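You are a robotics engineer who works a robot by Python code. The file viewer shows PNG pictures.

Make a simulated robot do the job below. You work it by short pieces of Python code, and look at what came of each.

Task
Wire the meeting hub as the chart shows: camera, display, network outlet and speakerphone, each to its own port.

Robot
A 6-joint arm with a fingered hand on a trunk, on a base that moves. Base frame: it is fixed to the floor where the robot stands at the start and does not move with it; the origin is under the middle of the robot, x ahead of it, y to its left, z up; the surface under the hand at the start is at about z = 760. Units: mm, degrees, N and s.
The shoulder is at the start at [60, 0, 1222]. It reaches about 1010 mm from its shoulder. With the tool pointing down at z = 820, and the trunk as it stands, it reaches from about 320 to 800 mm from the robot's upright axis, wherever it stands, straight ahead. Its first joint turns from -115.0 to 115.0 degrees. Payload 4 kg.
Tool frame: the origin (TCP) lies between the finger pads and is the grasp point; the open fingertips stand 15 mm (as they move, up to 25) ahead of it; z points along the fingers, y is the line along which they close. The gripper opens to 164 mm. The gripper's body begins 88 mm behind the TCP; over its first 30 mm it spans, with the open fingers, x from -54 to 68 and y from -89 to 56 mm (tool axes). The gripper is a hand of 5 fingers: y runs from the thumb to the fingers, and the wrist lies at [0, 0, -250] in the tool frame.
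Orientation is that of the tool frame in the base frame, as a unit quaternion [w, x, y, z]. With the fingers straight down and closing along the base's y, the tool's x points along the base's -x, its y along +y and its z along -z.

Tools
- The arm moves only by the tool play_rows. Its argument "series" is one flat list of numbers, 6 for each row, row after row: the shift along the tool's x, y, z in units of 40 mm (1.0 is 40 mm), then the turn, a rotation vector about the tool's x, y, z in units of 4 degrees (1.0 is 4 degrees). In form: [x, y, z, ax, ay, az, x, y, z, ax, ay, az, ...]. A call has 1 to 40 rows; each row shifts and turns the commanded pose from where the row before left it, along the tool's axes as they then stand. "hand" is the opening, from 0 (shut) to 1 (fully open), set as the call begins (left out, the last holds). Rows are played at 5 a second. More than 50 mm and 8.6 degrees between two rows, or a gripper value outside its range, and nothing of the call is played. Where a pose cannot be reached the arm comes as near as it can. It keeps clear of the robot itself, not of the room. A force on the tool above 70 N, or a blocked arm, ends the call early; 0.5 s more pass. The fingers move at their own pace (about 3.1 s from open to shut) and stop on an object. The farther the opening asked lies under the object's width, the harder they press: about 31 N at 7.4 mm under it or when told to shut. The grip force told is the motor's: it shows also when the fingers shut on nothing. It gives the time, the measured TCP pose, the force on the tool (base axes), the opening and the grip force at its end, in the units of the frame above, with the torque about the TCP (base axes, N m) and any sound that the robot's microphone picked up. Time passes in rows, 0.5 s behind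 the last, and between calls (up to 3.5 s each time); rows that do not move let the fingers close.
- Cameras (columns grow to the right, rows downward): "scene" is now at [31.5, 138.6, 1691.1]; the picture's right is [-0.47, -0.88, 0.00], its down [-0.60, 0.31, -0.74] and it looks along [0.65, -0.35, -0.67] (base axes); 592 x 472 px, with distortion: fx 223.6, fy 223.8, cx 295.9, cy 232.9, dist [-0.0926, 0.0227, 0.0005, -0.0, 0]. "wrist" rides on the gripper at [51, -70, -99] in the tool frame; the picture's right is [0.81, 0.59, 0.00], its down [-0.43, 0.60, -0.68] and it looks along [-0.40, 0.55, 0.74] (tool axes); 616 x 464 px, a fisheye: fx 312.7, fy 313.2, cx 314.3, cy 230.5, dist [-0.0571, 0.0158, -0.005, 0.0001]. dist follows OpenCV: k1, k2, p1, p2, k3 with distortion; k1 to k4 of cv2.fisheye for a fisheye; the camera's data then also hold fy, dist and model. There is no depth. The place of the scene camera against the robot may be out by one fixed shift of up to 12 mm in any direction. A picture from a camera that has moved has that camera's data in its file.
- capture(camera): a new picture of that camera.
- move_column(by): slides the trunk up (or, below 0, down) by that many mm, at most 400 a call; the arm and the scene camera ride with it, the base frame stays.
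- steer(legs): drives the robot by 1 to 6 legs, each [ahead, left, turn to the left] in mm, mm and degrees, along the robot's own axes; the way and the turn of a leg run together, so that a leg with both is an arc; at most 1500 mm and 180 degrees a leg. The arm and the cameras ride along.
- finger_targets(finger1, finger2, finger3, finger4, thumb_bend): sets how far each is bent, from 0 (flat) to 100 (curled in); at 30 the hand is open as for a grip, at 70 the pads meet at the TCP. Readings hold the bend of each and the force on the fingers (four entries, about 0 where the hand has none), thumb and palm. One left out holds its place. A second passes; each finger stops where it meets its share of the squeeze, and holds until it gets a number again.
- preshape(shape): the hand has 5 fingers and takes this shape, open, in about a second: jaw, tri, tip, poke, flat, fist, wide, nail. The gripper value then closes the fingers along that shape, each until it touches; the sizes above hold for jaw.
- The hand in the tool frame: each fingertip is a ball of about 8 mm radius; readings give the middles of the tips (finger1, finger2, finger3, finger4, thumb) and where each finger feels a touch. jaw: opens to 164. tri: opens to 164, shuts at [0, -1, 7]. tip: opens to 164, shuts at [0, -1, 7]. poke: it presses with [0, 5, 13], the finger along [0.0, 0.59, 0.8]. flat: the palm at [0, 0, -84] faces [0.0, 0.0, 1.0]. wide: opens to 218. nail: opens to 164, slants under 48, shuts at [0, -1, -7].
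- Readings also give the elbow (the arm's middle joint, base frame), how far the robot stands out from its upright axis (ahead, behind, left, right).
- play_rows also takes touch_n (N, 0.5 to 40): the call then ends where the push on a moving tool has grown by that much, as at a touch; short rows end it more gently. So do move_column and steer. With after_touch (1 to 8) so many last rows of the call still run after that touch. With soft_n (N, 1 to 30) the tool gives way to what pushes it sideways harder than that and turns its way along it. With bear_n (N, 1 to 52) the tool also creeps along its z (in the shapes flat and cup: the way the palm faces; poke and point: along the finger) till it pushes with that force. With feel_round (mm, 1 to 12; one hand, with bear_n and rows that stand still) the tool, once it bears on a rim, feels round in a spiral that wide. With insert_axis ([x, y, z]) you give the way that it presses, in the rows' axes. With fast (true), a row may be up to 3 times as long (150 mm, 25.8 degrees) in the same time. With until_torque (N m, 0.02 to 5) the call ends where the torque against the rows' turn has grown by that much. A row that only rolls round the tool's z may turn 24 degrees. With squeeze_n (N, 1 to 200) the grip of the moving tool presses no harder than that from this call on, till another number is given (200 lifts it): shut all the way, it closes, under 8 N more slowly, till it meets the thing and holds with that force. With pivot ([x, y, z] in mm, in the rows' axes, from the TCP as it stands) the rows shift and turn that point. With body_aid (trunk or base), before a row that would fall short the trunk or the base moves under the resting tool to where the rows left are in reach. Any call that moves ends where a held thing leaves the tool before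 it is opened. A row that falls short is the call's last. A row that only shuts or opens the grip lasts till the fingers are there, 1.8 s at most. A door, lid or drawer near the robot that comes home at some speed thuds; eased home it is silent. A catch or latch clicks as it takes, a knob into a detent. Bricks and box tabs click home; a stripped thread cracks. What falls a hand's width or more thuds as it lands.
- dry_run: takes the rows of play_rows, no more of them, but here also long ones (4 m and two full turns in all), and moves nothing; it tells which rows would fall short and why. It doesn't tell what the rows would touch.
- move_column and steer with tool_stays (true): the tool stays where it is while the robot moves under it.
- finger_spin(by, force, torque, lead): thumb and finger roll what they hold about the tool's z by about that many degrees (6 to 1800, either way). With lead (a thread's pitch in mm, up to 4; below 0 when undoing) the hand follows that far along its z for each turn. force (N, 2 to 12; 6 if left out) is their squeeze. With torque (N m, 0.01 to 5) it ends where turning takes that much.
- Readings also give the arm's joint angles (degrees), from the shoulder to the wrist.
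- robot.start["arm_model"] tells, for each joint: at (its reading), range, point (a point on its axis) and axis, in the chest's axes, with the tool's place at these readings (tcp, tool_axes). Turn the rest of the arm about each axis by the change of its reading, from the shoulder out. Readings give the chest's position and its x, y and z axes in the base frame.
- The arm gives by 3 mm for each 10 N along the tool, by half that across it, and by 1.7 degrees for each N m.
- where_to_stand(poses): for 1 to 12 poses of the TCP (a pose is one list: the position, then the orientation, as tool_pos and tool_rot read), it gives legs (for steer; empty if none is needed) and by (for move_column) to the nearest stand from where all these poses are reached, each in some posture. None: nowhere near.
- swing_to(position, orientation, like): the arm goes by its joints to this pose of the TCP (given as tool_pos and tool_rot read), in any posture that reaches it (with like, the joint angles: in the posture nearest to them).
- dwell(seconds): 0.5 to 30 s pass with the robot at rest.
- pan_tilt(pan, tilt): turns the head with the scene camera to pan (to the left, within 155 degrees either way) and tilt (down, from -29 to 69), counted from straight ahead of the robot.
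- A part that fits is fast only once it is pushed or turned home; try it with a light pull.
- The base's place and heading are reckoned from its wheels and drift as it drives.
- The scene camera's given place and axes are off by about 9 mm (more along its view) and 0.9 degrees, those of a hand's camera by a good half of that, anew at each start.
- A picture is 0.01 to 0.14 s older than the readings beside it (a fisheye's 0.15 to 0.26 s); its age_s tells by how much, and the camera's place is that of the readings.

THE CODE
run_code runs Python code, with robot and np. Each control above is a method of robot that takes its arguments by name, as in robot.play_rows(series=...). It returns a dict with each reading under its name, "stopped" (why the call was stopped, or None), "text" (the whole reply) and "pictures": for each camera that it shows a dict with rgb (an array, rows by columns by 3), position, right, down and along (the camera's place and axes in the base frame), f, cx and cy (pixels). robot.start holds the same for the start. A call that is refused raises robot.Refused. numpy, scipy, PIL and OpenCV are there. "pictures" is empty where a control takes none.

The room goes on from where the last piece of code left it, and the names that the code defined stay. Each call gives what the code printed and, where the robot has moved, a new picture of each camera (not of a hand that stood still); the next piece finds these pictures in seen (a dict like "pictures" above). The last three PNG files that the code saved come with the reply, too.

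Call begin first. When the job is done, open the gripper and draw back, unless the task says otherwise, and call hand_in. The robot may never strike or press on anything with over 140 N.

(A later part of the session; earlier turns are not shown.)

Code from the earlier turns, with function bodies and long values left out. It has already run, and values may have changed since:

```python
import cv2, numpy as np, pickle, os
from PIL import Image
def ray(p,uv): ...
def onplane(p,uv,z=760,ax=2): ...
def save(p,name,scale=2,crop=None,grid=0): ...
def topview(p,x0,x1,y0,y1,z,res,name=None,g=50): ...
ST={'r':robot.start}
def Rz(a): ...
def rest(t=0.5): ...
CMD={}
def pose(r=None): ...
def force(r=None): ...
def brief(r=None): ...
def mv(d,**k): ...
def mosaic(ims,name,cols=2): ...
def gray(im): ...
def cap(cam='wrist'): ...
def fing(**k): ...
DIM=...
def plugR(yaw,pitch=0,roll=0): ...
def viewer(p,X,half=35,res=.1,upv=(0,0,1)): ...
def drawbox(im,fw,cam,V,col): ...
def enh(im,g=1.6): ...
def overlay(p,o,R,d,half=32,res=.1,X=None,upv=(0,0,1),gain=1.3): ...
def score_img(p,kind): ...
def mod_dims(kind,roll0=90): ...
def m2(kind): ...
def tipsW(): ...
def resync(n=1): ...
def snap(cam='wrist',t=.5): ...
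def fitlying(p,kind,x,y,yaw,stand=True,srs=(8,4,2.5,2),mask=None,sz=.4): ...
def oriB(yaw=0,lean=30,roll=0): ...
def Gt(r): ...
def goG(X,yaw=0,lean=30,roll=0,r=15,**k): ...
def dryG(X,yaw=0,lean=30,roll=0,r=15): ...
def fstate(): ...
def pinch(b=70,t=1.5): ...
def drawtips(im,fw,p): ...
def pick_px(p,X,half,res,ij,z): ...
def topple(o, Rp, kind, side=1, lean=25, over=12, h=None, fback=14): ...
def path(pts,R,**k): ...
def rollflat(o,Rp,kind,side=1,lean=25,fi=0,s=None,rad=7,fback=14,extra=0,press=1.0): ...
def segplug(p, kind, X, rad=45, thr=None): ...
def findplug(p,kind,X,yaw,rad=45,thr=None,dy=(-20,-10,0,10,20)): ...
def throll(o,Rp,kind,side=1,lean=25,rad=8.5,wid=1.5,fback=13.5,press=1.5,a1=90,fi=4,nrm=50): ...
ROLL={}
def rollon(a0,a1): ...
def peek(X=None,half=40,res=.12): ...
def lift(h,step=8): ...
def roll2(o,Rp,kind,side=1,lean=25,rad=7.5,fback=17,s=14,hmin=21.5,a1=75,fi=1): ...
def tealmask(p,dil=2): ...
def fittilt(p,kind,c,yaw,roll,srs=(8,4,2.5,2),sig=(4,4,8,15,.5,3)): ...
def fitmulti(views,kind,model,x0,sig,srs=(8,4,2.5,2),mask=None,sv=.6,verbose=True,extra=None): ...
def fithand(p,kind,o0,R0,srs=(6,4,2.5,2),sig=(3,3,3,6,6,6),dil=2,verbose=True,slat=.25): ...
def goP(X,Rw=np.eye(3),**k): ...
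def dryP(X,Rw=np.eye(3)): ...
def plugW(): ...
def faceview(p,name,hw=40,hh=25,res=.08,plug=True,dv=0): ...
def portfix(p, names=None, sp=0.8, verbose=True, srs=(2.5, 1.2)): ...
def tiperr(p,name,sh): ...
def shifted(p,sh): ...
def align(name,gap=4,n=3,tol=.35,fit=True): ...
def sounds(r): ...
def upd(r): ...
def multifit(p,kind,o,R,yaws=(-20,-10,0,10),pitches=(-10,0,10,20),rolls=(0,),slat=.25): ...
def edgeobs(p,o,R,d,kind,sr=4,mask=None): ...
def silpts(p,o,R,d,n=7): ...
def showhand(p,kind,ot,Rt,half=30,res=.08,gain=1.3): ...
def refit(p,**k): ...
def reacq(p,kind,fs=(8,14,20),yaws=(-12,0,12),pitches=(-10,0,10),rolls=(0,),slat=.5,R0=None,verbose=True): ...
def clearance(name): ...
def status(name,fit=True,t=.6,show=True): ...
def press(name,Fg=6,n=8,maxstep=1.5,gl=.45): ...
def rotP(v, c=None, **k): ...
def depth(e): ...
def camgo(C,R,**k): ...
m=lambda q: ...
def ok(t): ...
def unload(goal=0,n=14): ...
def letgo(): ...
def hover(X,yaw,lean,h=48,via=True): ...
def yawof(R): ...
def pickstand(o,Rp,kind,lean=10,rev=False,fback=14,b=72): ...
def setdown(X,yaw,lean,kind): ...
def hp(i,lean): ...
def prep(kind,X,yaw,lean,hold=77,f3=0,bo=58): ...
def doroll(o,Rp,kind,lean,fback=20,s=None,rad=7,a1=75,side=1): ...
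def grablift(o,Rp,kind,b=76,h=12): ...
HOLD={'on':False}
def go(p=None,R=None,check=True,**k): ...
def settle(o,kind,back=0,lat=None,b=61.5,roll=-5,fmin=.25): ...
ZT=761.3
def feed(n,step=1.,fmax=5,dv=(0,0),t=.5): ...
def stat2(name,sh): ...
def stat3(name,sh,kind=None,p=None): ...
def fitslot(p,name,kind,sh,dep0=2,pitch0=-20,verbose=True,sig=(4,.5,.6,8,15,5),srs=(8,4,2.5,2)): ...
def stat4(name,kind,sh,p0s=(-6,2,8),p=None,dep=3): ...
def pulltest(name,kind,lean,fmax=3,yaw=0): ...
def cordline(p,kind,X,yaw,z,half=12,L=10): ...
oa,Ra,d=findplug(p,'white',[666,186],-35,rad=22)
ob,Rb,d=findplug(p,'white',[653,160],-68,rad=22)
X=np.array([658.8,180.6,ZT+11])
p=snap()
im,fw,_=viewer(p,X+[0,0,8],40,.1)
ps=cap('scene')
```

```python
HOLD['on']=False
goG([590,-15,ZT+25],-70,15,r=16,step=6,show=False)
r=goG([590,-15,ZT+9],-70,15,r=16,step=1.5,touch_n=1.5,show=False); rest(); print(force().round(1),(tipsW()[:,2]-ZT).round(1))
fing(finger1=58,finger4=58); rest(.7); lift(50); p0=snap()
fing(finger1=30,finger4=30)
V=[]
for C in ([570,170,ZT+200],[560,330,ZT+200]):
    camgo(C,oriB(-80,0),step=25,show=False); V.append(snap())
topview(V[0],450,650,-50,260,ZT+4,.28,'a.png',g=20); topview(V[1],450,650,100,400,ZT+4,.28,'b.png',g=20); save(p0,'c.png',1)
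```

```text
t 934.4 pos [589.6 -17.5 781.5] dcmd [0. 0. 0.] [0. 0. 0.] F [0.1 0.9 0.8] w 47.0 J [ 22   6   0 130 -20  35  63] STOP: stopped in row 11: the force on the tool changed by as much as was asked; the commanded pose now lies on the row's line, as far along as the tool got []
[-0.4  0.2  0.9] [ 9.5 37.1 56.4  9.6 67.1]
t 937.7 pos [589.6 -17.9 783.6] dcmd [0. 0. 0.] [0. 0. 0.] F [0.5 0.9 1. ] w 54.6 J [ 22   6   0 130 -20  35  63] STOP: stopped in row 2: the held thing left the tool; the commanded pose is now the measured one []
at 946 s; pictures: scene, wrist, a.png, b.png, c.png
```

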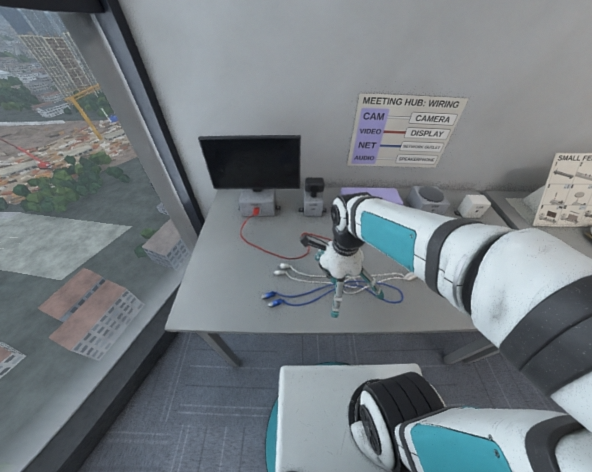

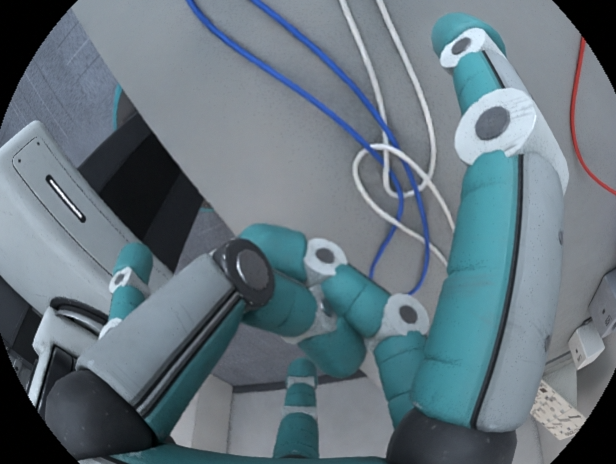

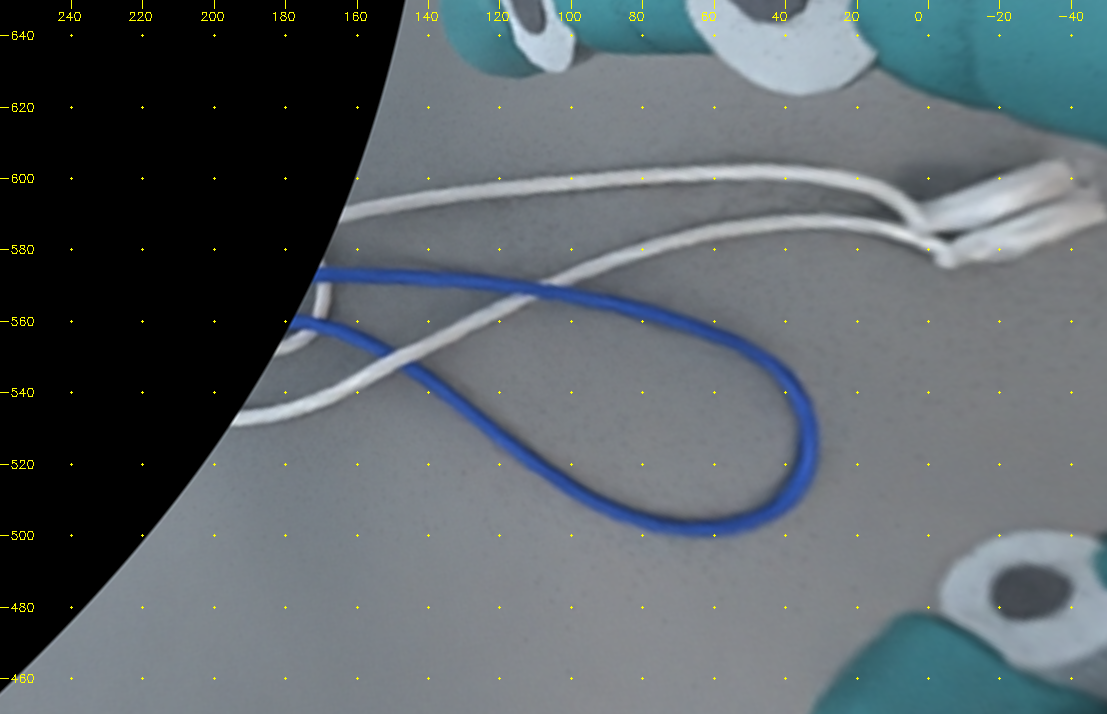

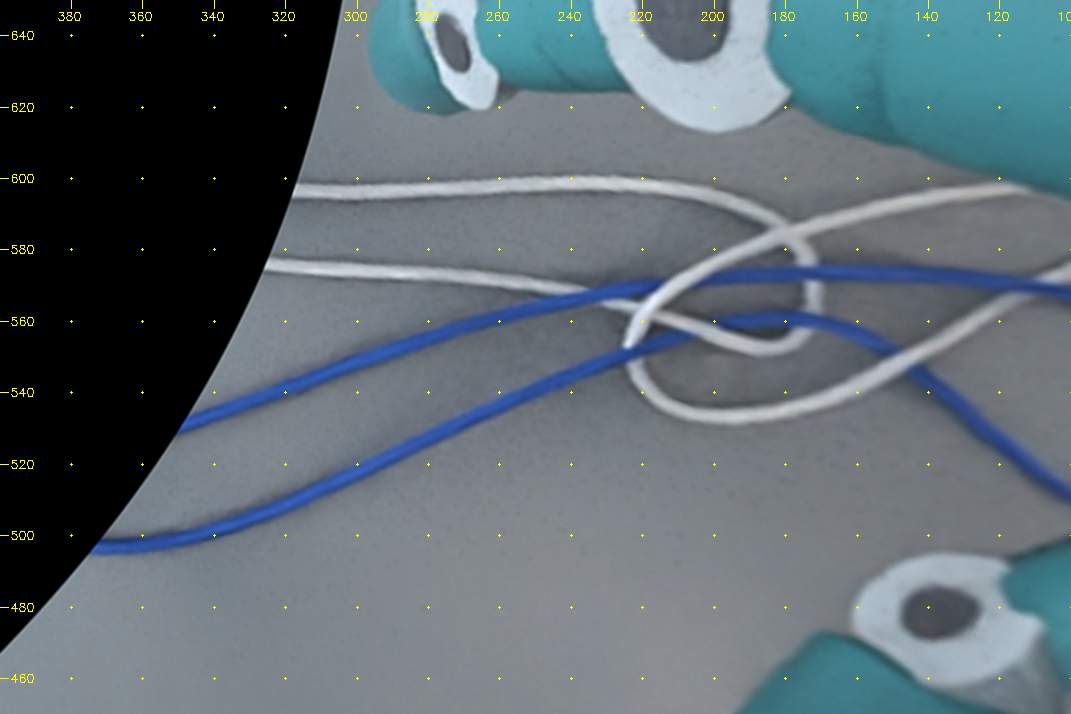

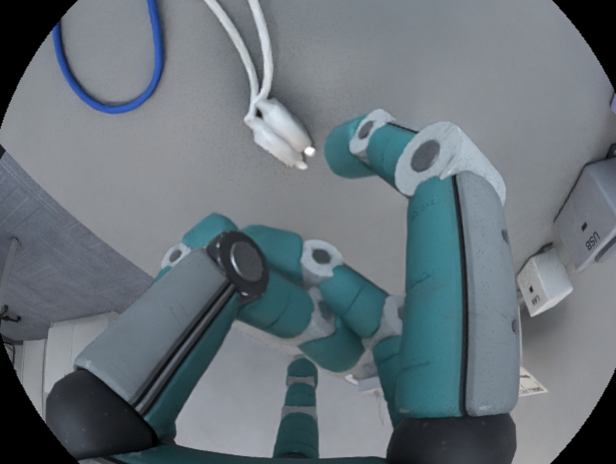

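```python
fing(finger1=62,finger4=62)
goG([600,330,ZT+130],10,10,step=25,show=False)
goG([605,410,ZT+70],70,10,step=20,show=False); p=snap(); brief()
topview(p,550,680,350,480,ZT+8,.14,'a.png',g=10)
```

```text
t 953.3 pos [609.2 414.4 840.4] dcmd [0. 0. 0.] [0. 0. 0.] F [0.3 0.1 0. ] w 48.5 J [-26   5   0 121  10  47 -50]  []
at 953 s; pictures: scene, wrist, a.png
```

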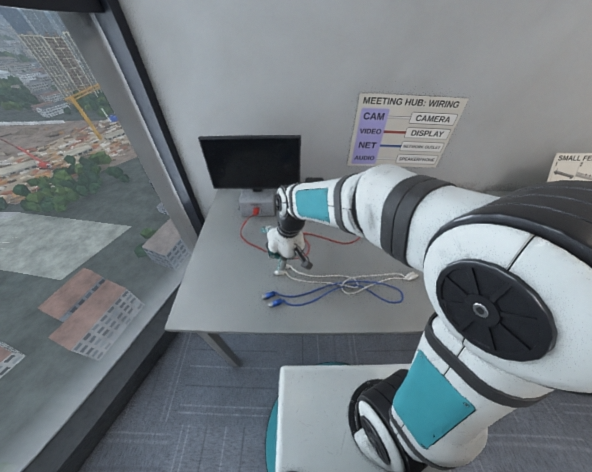

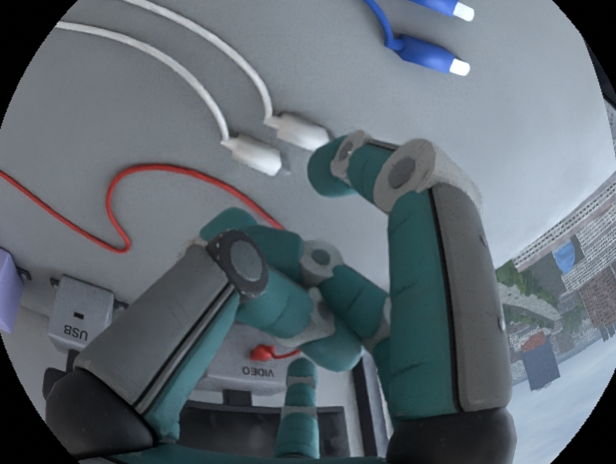

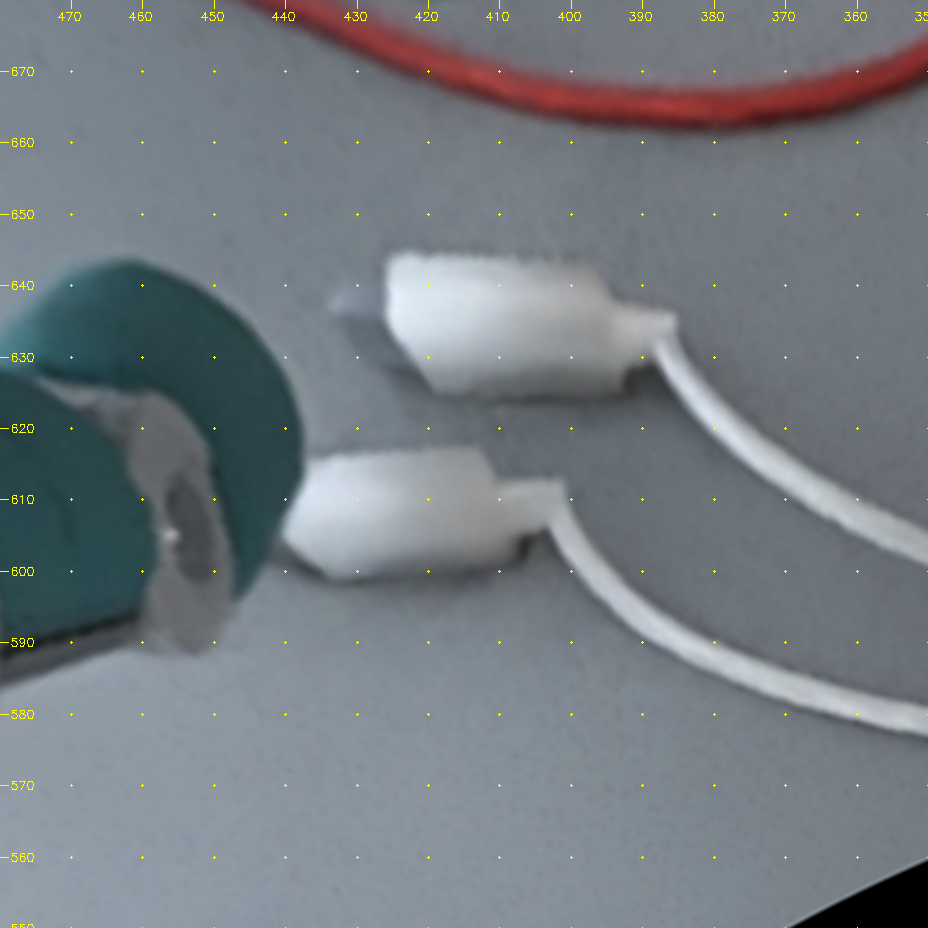

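```python
oa,Ra,d=findplug(p,'white',[634.5,408],88,rad=22)
fing(finger1=66,finger4=66)
X,yw=pickstand(oa,Ra,'white',lean=12,fback=10,b=72)
mv([0,0,20],step=4,show=False); p=snap(); fstate()
im,fw,_=viewer(p,X+[0,0,18],40,.1); Image.fromarray(enh(im,1.2)).save('a.png')
```

```text
white front [634.9 422.7] yaw 88.2 table 761.1 n 46
t 957.5 pos [632.7 414.1 786.8] dcmd [0. 0. 0.] [0. 0. 0.] F [-0.   0.6  0.8] w 48.6 J [-22  14   0 118  16  44 -77] STOP: stopped in row 6: the force on the tool changed by as much as was asked; the commanded pose now lies on the row's line, as far along as the tool got []
tips [ 6.5 -0.9  5.6] [-6.8 -0.3  6. ] sep 13.3 bend [70.0, 87.0, 3.0, 71.0, 99.0] ff [12.2, 0.1, 0.0, 11.2, 0.0, 0.1] touch [[3.9, -3.7, 12.7], None, None, [-4.3, -4.2, 14.1], None]
tips [ 6.9 -3.2  6.8] [-5.3 -1.   6.1] sep 12.4 bend [70.0, 87.0, 3.0, 71.0, 99.0] ff [10.2, 0.0, 0.0, 9.2, 0.0, 0.1] touch [[4.1, -5.3, 14.6], None, None, [-2.5, -3.4, 13.0], None]
at 962 s; pictures: scene, wrist, a.png
```

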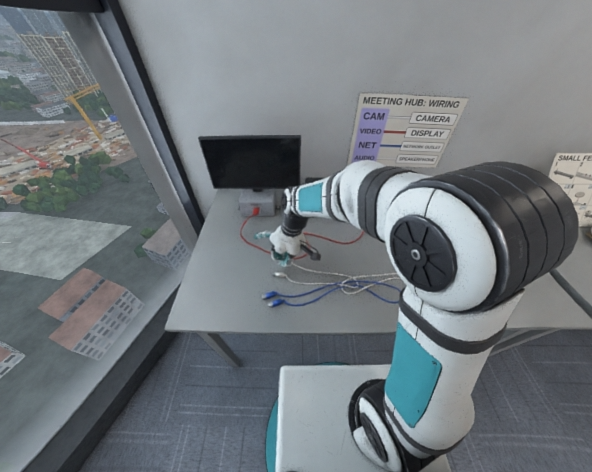

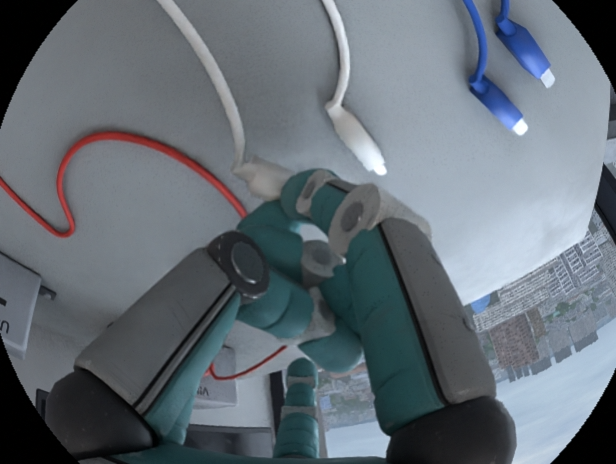

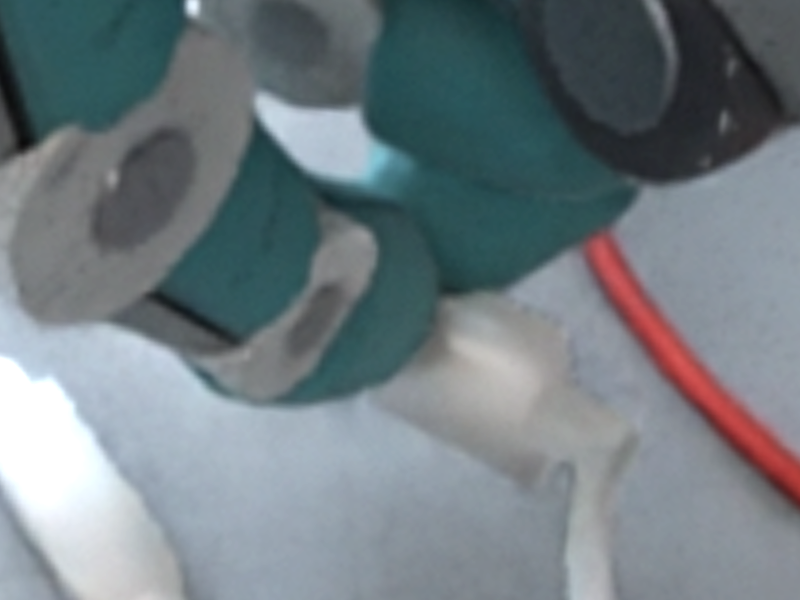

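```python
HOLD['on']=False
mv([0,0,-13],step=3,show=False); pp,R=pose(); G=pp+R@Gt(8); print(G-[0,0,ZT])
h=G[2]
for X,y in (([650,350],60),([680,285],25),([705,225],-5)):
    goG([X[0],X[1],h],y,12,r=8,step=6,astep=3,show=False); rest(); fstate()
p=snap(); ps=cap('scene'); save(ps,'b.png',4,crop=(220,200,450,345))
```

```text
[634.38 413.06  25.14]
tips [ 6.9 -3.2  6.8] [-5.3 -1.   6.1] sep 12.4 bend [70.0, 87.0, 3.0, 71.0, 99.0] ff [9.9, 0.0, 0.1, 9.1, 0.1, 0.0] touch [[4.7, -4.9, 14.9], None, None, [-2.4, -3.7, 13.0], None]
tips [ 6.9 -3.2  6.8] [-5.3 -1.   6.1] sep 12.4 bend [70.0, 87.0, 3.0, 71.0, 100.0] ff [10.0, 0.0, 0.1, 9.3, 0.0, 0.1] touch [[3.9, -5.3, 13.6], None, None, [-2.8, -3.7, 12.9], None]
tips [ 6.9 -3.2  6.8] [-6.4 -1.1  5.3] sep 13.5 bend [70.0, 86.0, 3.0, 71.0, 100.0] ff [10.0, 0.0, 0.1, 9.0, 0.0, 0.1] touch [[4.2, -6.5, 13.8], None, None, [-3.5, -3.9, 13.4], None]
at 974 s; pictures: scene, wrist, b.png
```

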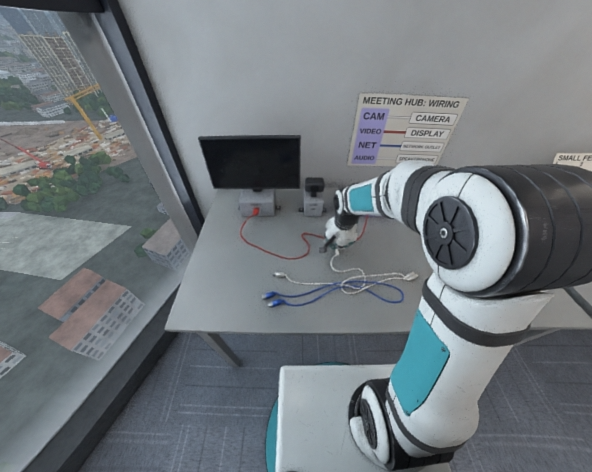

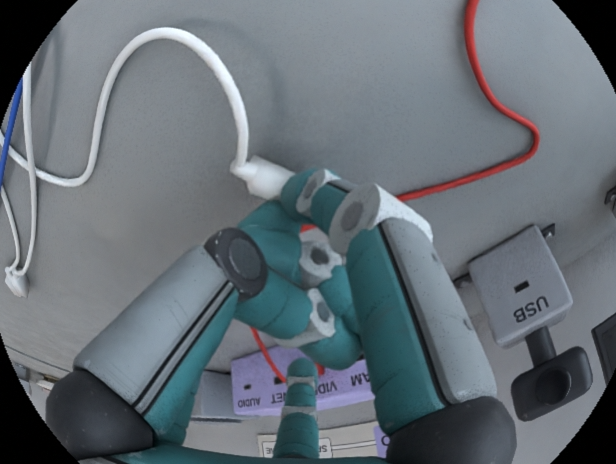

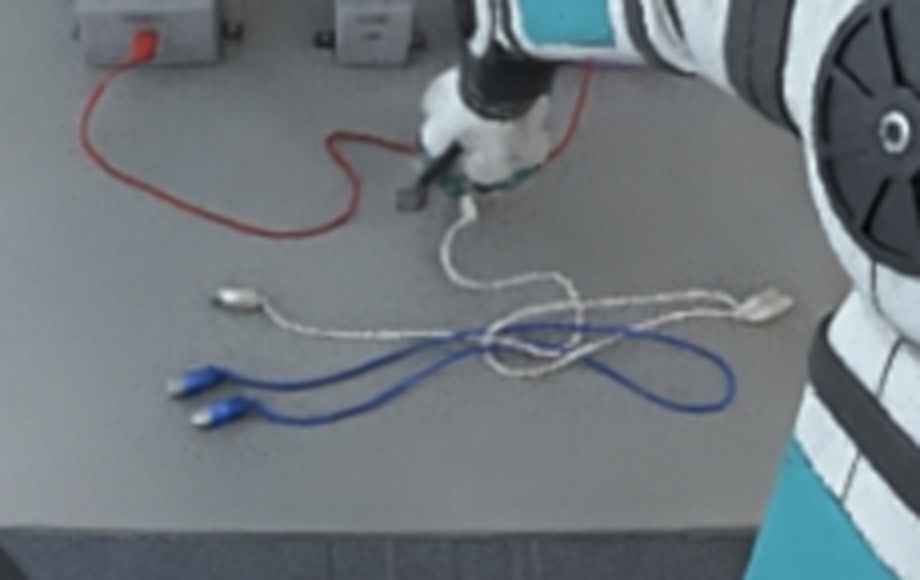

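```python
r=mv([0,0,-9],step=1,touch_n=1.2,show=False); rest(); print(force().round(1),(tipsW()[:,2]-ZT).round(1))
fing(finger1=60,finger4=60); rest(.7); lift(35)
p,o,Rp=prep('white',[698,225],-5,25)
Image.fromarray(overlay(p,o,Rp,DIM['white'],35,.1)).save('a.png')
```

```text
t 975.4 pos [706.3 224.6 791.4] dcmd [0. 0. 0.] [0. 0. 0.] F [-0.2 -0.5  0.5] w 43.6 J [ -5  12   0 120  -3  36  12] STOP: stopped in row 5: the force on the tool changed by as much as was asked; the commanded pose now lies on the row's line, as far along as the tool got []
[-0.1  0.5 -0.1] [22.8 48.1 61.  24.7 76.8]
white front [716.  223.6] yaw -9.8 table 761.2 n 31
at 986 s; pictures: scene, wrist, a.png
```

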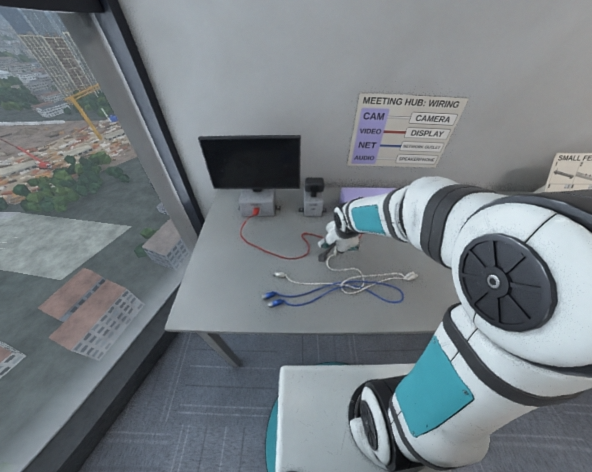

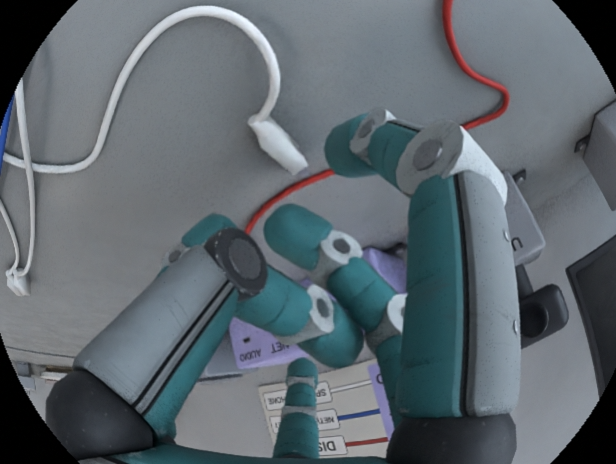

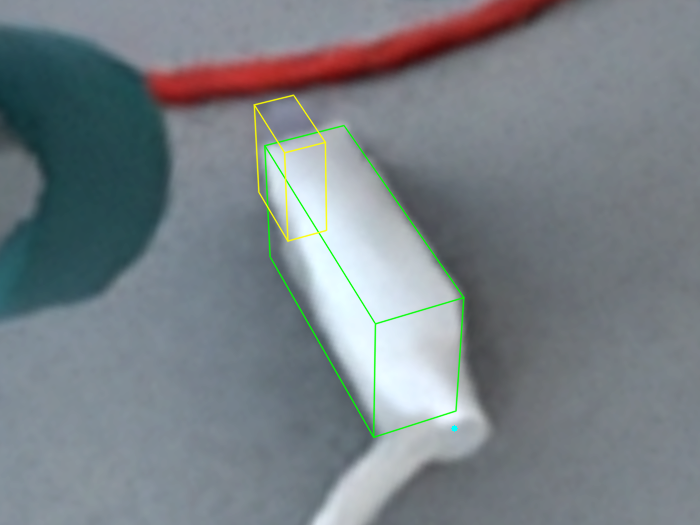

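```python
fing(finger2=75); rest(1); print(np.array(ST['r']['fingertips']), hp(1,25))
fing(finger1=66.5,finger4=66.5); rest(1); fstate(); print(np.array(ST['r']['fingertips'])[1])
p1=cap(); save(p1,'a.png',3,crop=(180,110,420,330))
fing(finger1=60,finger4=60); rest(1); print([hp(i,25).round(1) for i in (0,1,3)])
```

```text
[[ 33.3 -11.6   7. ]
 [ -1.4  -0.4  -0.2]
 [-69.2  95.5 -10.9]
 [-33.  -10.9   7.1]
 [ -0.7  27.5 -39.6]] [ 1.36 -1.4   8.58]
tips [15.2 -5.2  6.5] [-15.9  -5.2   6.6] sep 31.1 bend [66.0, 75.0, 2.0, 66.0, 100.0] ff [0.1, 0.1, 0.0, 0.1, 0.0, 0.0] touch None
[-1.4 -0.4 -0.2]
[array([-3.6, 26.2, -0.8]), array([ 1.4, -1.4,  8.6]), array([ -3.3, -26.9,  -1.5])]
at 992 s; pictures: scene, wrist, a.png
```

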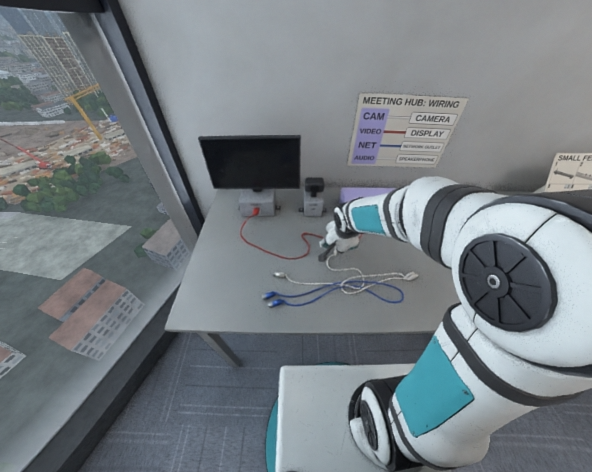

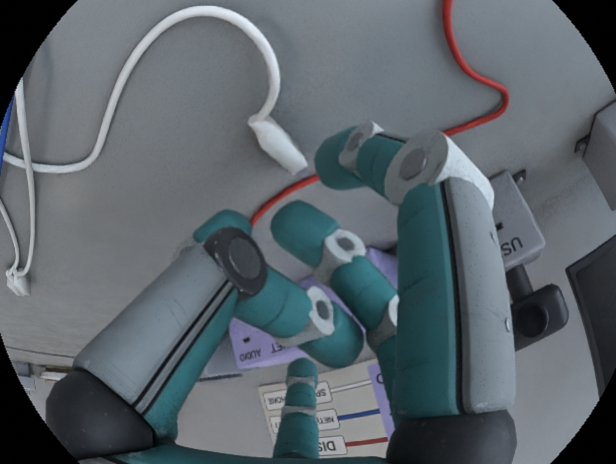

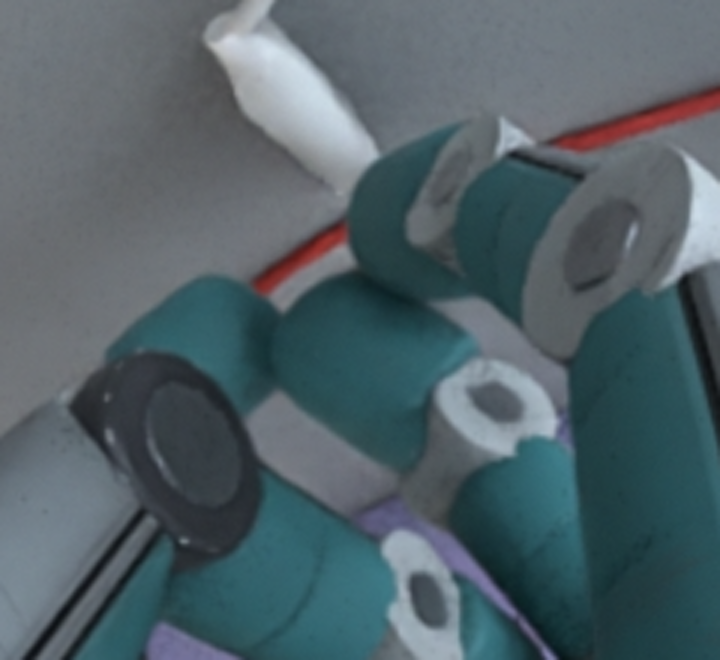

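```python
fing(finger1=58.5,finger4=58.5); rest(.7)
p,o2,Rp2=doroll(o,Rp,'white',25,fback=15)
Image.fromarray(overlay(p,o2,Rp2,DIM['white'],30,.08)).save('a.png')
```

```text
hmin 20.1
start ff [0.1, 0.0, 0.1, 0.1, 0.0, 0.1] None
t 1000.5 pos [700.5 218.3 779.6] dcmd [0.4 1.1 0.5] [-0.1  0.2 -0.3] F [0.5 0.2 2.1] w 52.4 J [ -7   8   0 130 -23  19  37]  []
tips [ 31.  -10.1   5.8] [-31.4  -9.6   7.4] sep 62.4 bend [58.0, 75.0, 2.0, 58.0, 100.0] ff [0.0, 0.2, 0.0, 1.3, 0.0, 0.0] touch [None, None, None, [-29.2, -14.5, 16.0], None]
front [712.4 208.5] yaw,roll,table,pitch [-14.  -11.9 761.4   2.5]
front rel. grasp centre [15.3 -7.6 -2.5] tips h [ 8.6 17.8 68.4  7.5 65.7]
at 1001 s; pictures: scene, wrist, a.png
```

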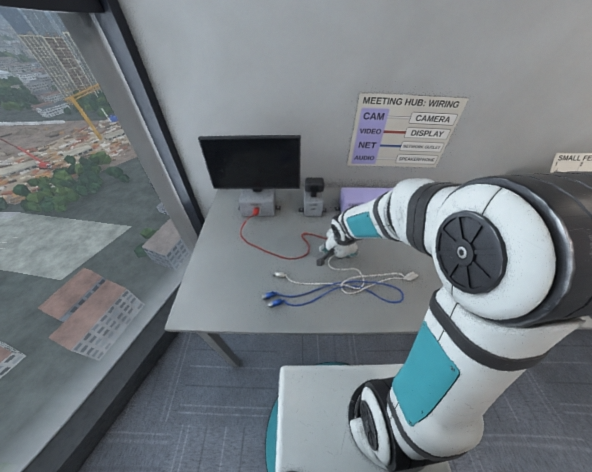

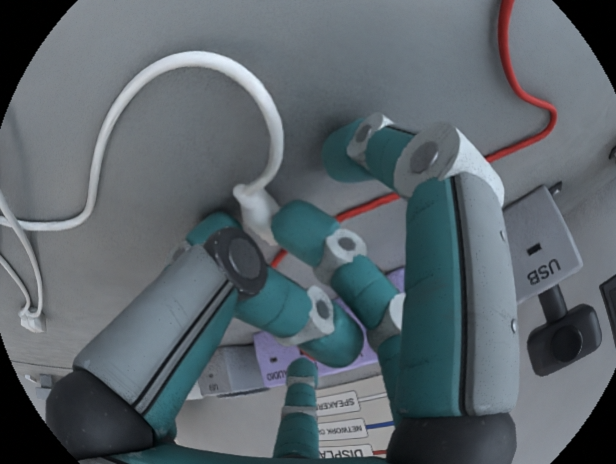

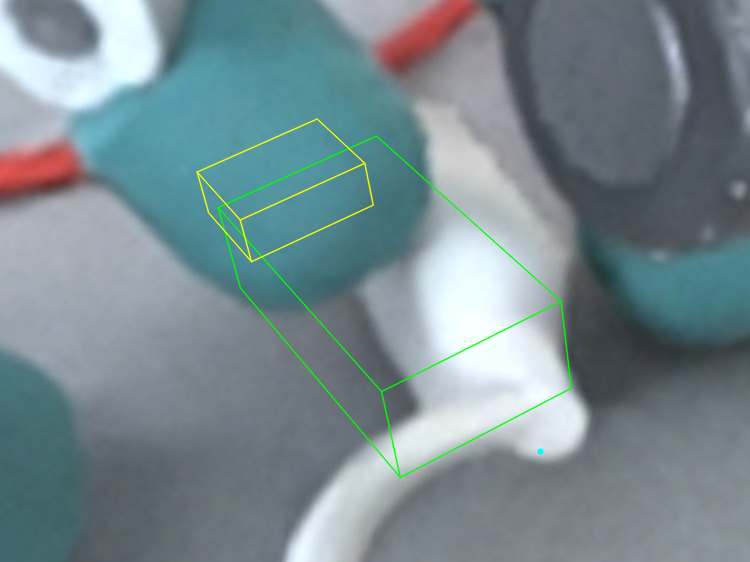

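```python
lift(30); fing(finger1=61,finger4=61)
goG([692,212,ZT+42],-8,25,step=6,show=False); p=snap()
o,Rp,d=findplug(p,'white',[698,206],-5,rad=30)
o3,R3,_=fittilt(p,'white',o,yawof(Rp),-90+0,srs=(3,2))
mosaic([overlay(p,o,Rp,d,28,.08),overlay(p,o3,R3,d,28,.08)],'a.png')
```

```text
white front [709.5 202.6] yaw -28.3 table 761.2 n 31
front [709.  202.2] yaw,roll,table,pitch [-28.7 -96.5 761.4  -1.2]
at 1005 s; pictures: scene, wrist, a.png
```

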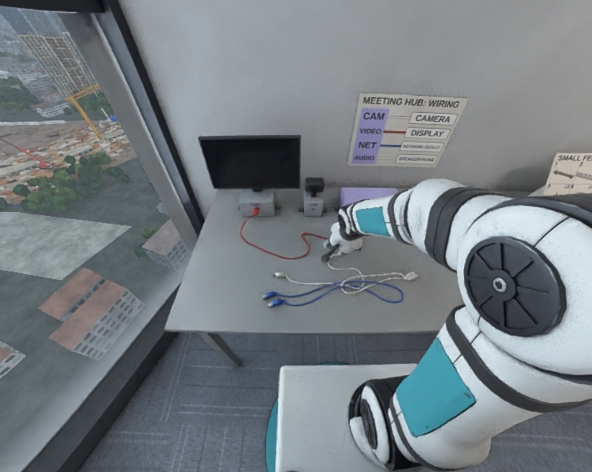

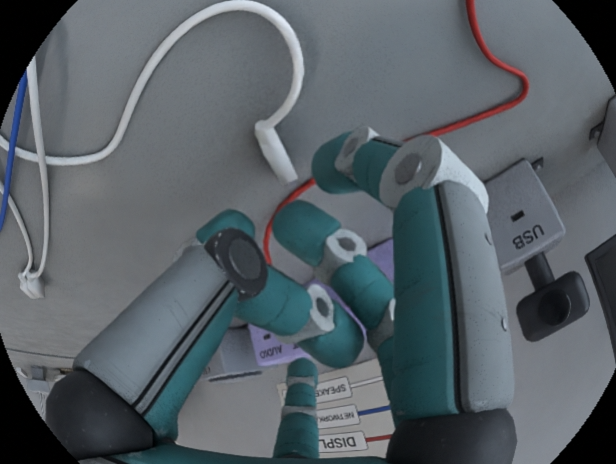

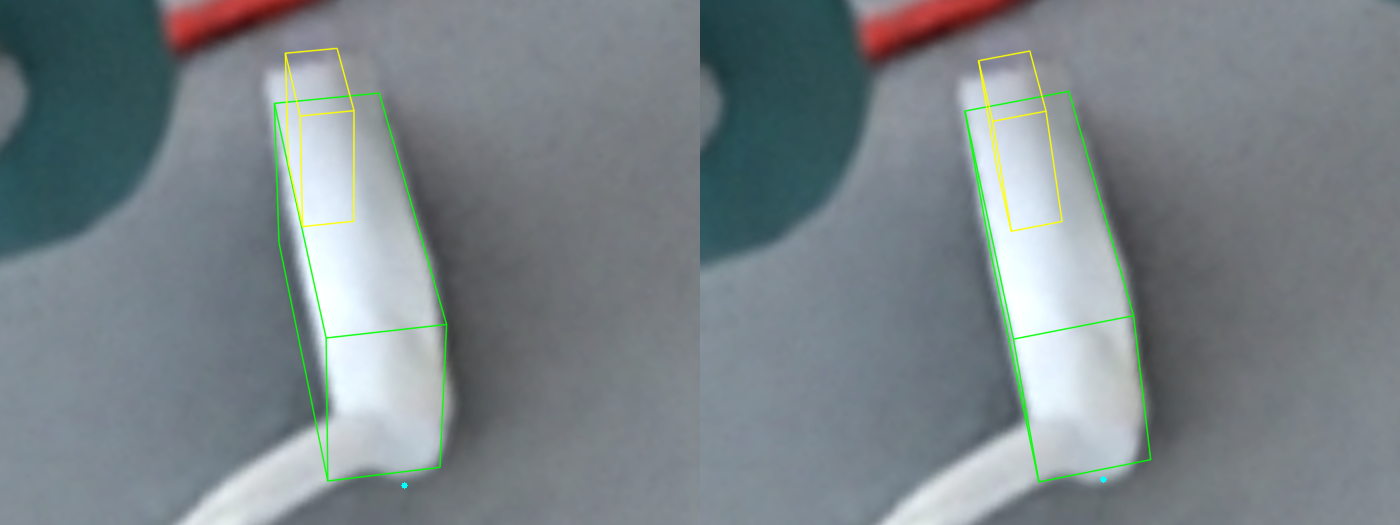

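```python
(o,Rp,d),q,_=fitlying(p,'white',714,200.2,-28,srs=(3,2))
im0=overlay(p,o,Rp,d,28,.08)
def rolltop(o,Rp,kind,lean=25,x0=6.,fback=15,th=72,r=7.5,fpre=.5,side=1,peeks=(20,45)):
    d=DIM[kind]; T=d['T']; Hh=d['W']; yaw=yawof(Rp); e=-side*Rz(yaw)[:,1]; R=oriB(yaw,lean)
    t=np.array(ST['r']['fingertips'])[1].copy(); piv=o+Rp@[-fback,0,0]+e*T/2; piv[2]=ZT
    th1=(T-x0)/r
    def cen(a):
        a=np.radians(a); c,s=np.cos(a),np.sin(a)
        if a<=th1: x,z=-(x0+r*a),Hh+r; return np.array([x*c+z*s,-x*s+z*c])
        return np.array([-T*c+Hh*s+r*np.sin(th1),T*s+Hh*c+r*np.cos(th1)])
    P=lambda q: piv+e*q[0]+np.array([0,0,q[1]])-R@t
    go(P(cen(0)+[0,14]),R,show=False); go(P(cen(0)+[0,3.2]),R,step=3,show=False); rest()
    for i in range(14):
        ff=ST['r']['finger forces']
        if ff[1]>fpre or force()[2]>2: break
        mv([0,0,-.5],step=1,show=False); rest(.5)
    off=CMD['p']-P(cen(0)); print('touch offset',off.round(1),'ff',ff,'F',force().round(1),ST['r'].get('touch'))
    ROLL.update(P=lambda q:P(q)+off,cen=cen,R=R,c=piv+e*Hh/2,yaw=yaw,e=e,lean=lean)
    ims=[peek(half=28,res=.12)]; a0=0
    for a1 in list(peeks)+[th]:
        path([ROLL['P'](cen(a)) for a in np.linspace(a0,a1,max(2,int((a1-a0)/5)+1))[1:]],R); rr=rest(.5); a0=a1
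        print(a1,'ff',rr['finger forces'][:4],'F',force().round(1),'h',(tipsW()[[0,1,3],2]-ZT).round(1)); ims.append(peek(half=28,res=.12))
    return ims
ims=rolltop(o,Rp,'white')
mosaic(ims,'b.png',2); Image.fromarray(im0).save('a.png')
```

```text
white front centre [713.4 200.5] yaw -28.1 table 761.3
touch offset [-0.   0.   1.7] ff [0.0, 1.0, 0.0, 0.1, 0.0, 0.0] F [0.4 0.2 2.4] [None, [2.7, -5.5, 8.1], None, None, None]
20 ff [0.0, 0.0, 0.1, 0.0] F [ 0.1 -0.4  0.3] h [16.  24.8 15.2]
45 ff [0.0, 1.1, 0.1, 0.0] F [-0.1 -0.1 -0. ] h [15.6 23.5 14.8]
72 ff [0.1, 0.0, 0.0, 0.1] F [-0.4  0.3  0.9] h [11.  20.9 11.7]
at 1016 s; pictures: scene, wrist, b.png, a.png
```

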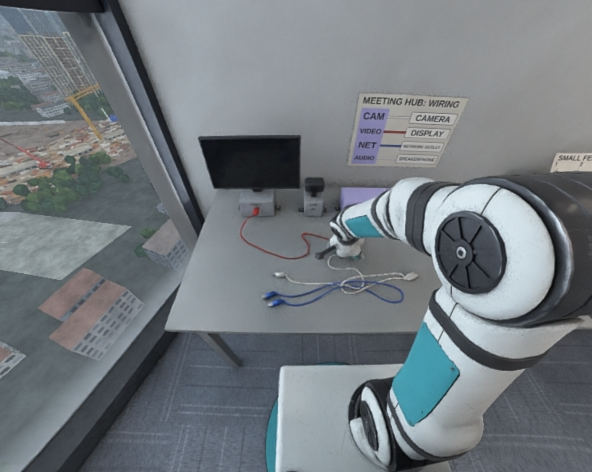

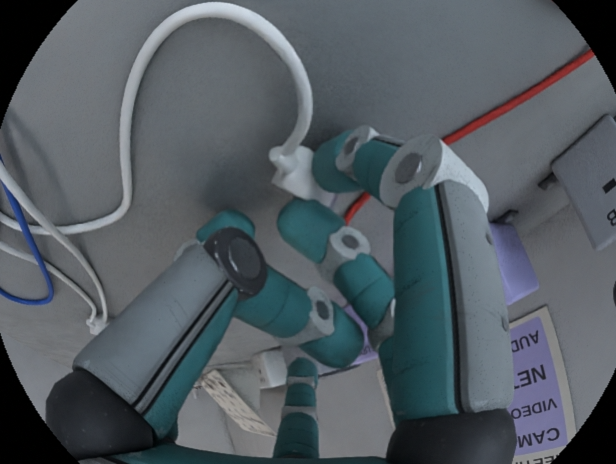

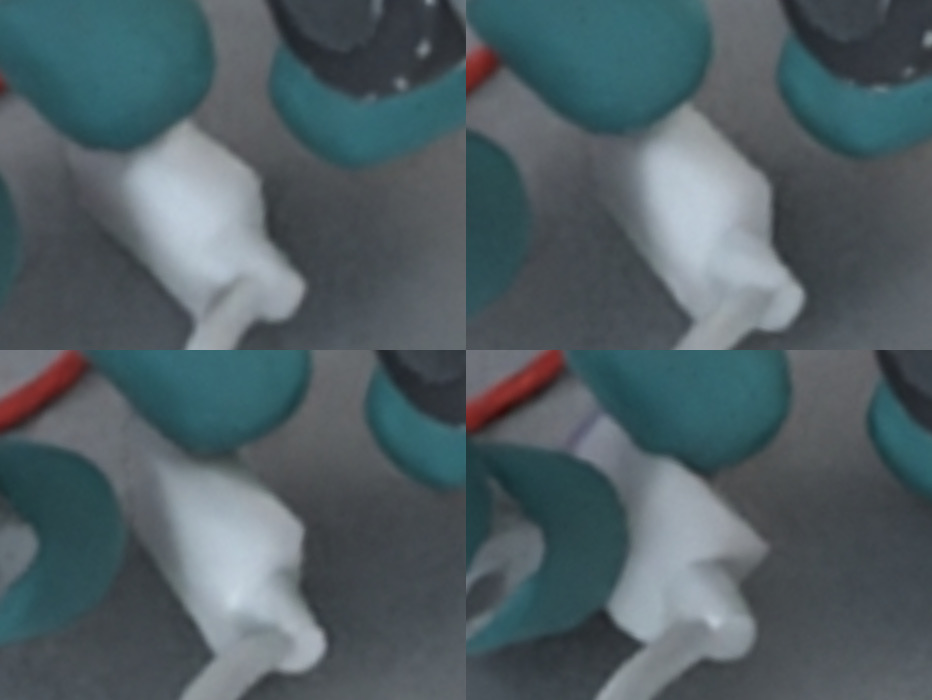

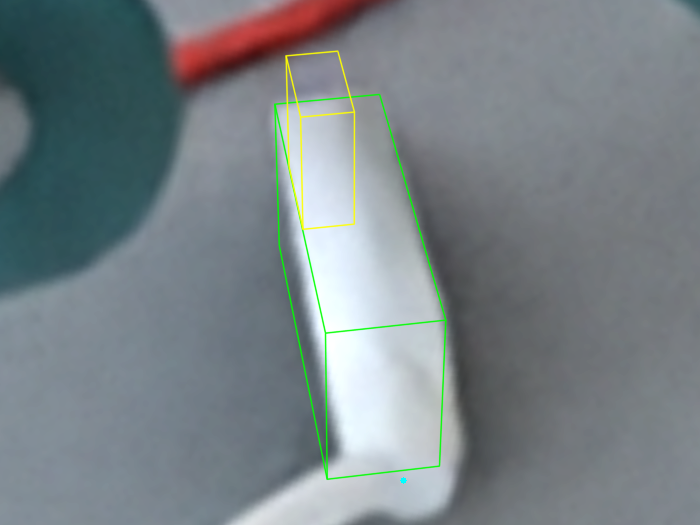

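```python
p=cap(); Y=Rz(ROLL['yaw']); ims=[]
for r0,dl in ((-35,2),(-20,0)):
    o2,Rp2,d=fittilt(p,'white',ROLL['c']+15*Y[:,0]+dl*Y[:,1],ROLL['yaw'],r0,srs=(5,3,2),sig=(2,2,6,12,.7,3))
    G=p['tp']+p['tR']@Gt(17); print('front rel. grasp centre',((o2-G)@Y).round(1),len(edgeobs(p,o2,Rp2,d,'white',1.0,tealmask(p,2))))
    ims.append(overlay(p,o2,Rp2,d,28,.08))
mosaic(ims,'a.png')
```

```text
front [708.6 193.1] yaw,roll,table,pitch [-25.3 -42.1 761.5   6.3]
front rel. grasp centre [14.   8.8 -1.3] 9
front [708.1 189.9] yaw,roll,table,pitch [-26.9 -20.1 761.3  -0.5]
front rel. grasp centre [15.1  5.8 -6.1] 3
at 1016 s; pictures: a.png
```

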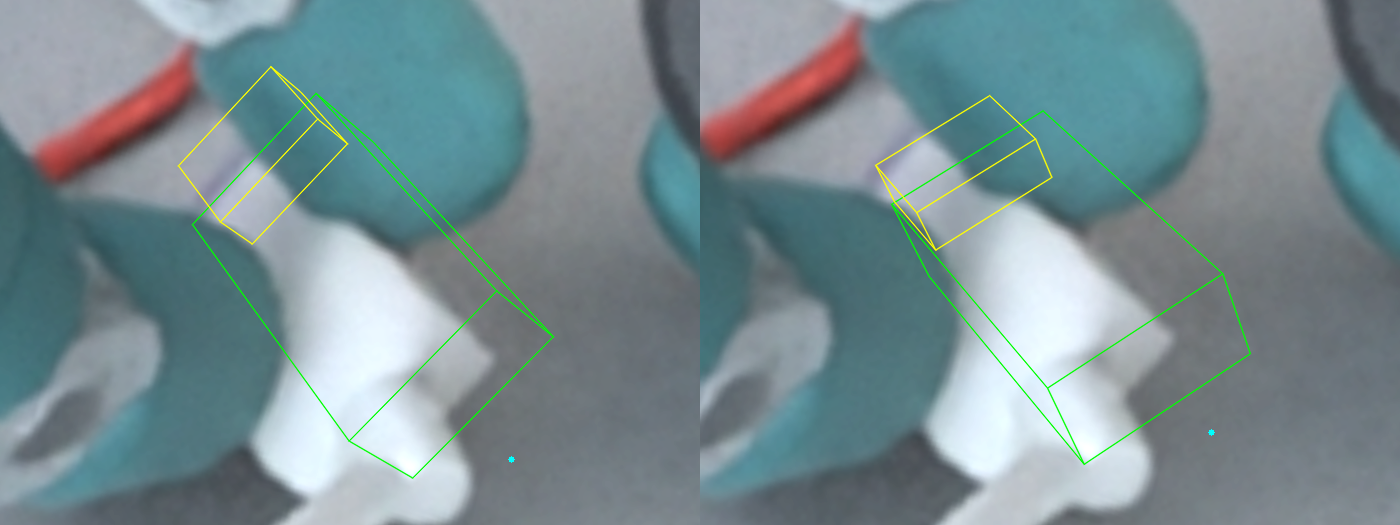

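```python
def tiltsearch(p,kind,c,yaw,dls=(-3,0,3,6),dxs=(-3,0,3),rolls=(-25,),dys=(0,),verbose=True):
    Y=Rz(yaw); out=[]; tm=tealmask(p,2); tm1=tealmask(p); d=DIM[kind]
    def m(q):
        a=np.radians(q[3]); h=abs(np.sin(a))*d['W']/2+abs(np.cos(a))*d['T']/2
        return [(np.array([q[0],q[1],q[4]+h+max(0,28*np.sin(np.radians(q[5])))]),plugR(q[2],q[5],q[3]),d)]
    for dl in dls:
        for dx in dxs:
            for r0 in rolls:
                for dy in dys:
                    f=np.array(c)[:2]+(Y@[dx,dl,0])[:2]+14*(Rz(yaw+dy)-Y)[:2,0]
                    q,_=fitmulti([p],kind,m,[f[0],f[1],yaw+dy,r0,ZT,0],(3,3,8,12,.6,2),srs=(5,3,2),sv=.01,mask=tm1,verbose=False)
                    ob=edgeobs(p,*m(q)[0],kind,1.0,tm); out.append((sum(min(w[5],30) for w in ob),len(ob),q))
    out.sort(key=lambda a:-a[0]); sc,n,q=out[0]; o,Rp,_=m(q)[0]
    G=p['tp']+p['tR']@Gt(17)
    if verbose: print('front',q[:2].round(1),'yaw,roll,table,pitch',q[2:].round(1),'n',n,'front rel. grasp',((o-G)@Y).round(1))
    return o,Rp
o2,Rp2=tiltsearch(p,'white',ROLL['c']+15*Y[:,0],ROLL['yaw'],dls=(3,6,9),dxs=(-2,2),rolls=(-25,),dys=(-8,0))
Image.fromarray(overlay(p,o2,Rp2,d,28,.08)).save('a.png')
```

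```text
front [708.4 199.6] yaw,roll,table,pitch [-26.5 -46.1 761.6  -1.8] n 18 front rel. grasp [10.8 14.5 -4.1]
at 1016 s; pictures: a.png
```

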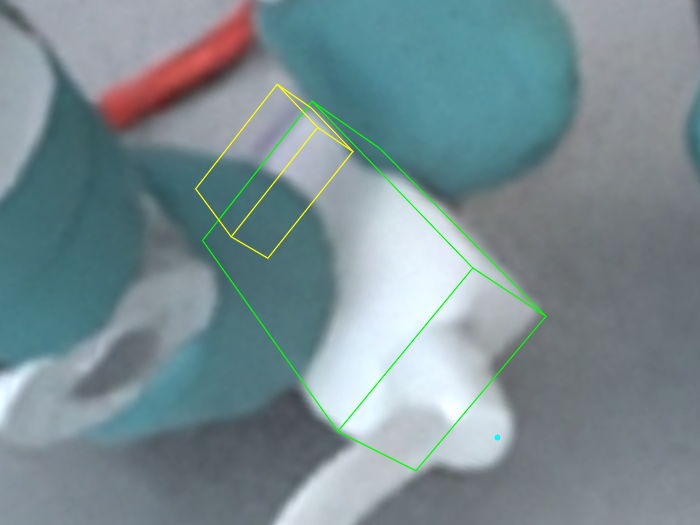

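```python
im,fw,bw=viewer(p,o2+Rp2@[-12,0,0],28,.08)
B=onplane(p,bw((355,441)),ZT)[0]; dC=ray(p,bw((545,315)))[0]
ts=np.linspace(100,170,1400); C=p['position']+np.outer(ts,dC); err=abs((C-B)@Y[:,0]); C=C[np.argmin(err)]
G=p['tp']+p['tR']@Gt(17); print('B',((B-G)@Y).round(1),'C',((C-G)@Y).round(1),'len',np.linalg.norm(C-B).round(1),'roll',np.degrees(np.arctan2((C-B)[2],-((C-B)@Y)[1])).round(1))
print(((tipsW()-G)@Y).round(1))
im,fw,bw=viewer(p,B+[8,-8,5],22,.05); Image.fromarray(enh(im,1.8)).save('a.png')
```

```text
B [-11.6  18.2 -12.8] C [-11.6   2.1  -5.4] len 17.8 roll 24.8
[[ -3.4  25.   -1.8]
 [ -1.1  -1.7   8.1]
 [ 84.3 -68.6  58.7]
 [ -2.6 -25.2  -1.1]
 [ 10.   -0.7  56.1]]
at 1016 s; pictures: a.png
```

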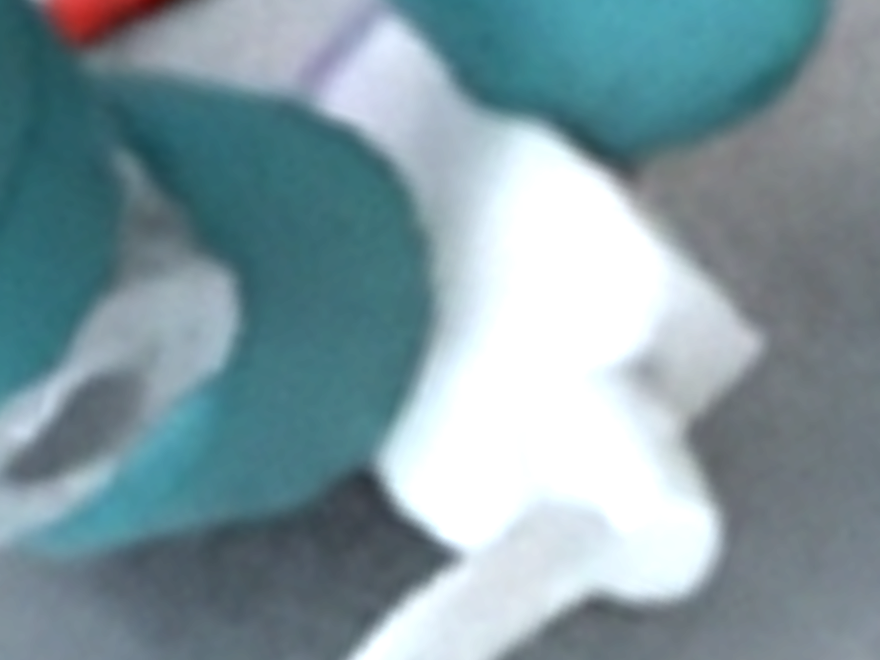

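```python
ims=[]
for i in range(3):
    mv(Y@[0,-1.5,0 if i<2 else 3],step=1,show=False); rest(.5); ims.append(peek(X=ROLL['c']+Y@[0,5,5],half=28,res=.12))
mv(Y@[0,5,14],step=3,show=False); rest(.5); ims.append(peek(X=ROLL['c']+Y@[0,5,5],half=28,res=.12))
mosaic(ims,'a.png',2)
```

```text
at 1023 s; pictures: scene, wrist, a.png
```

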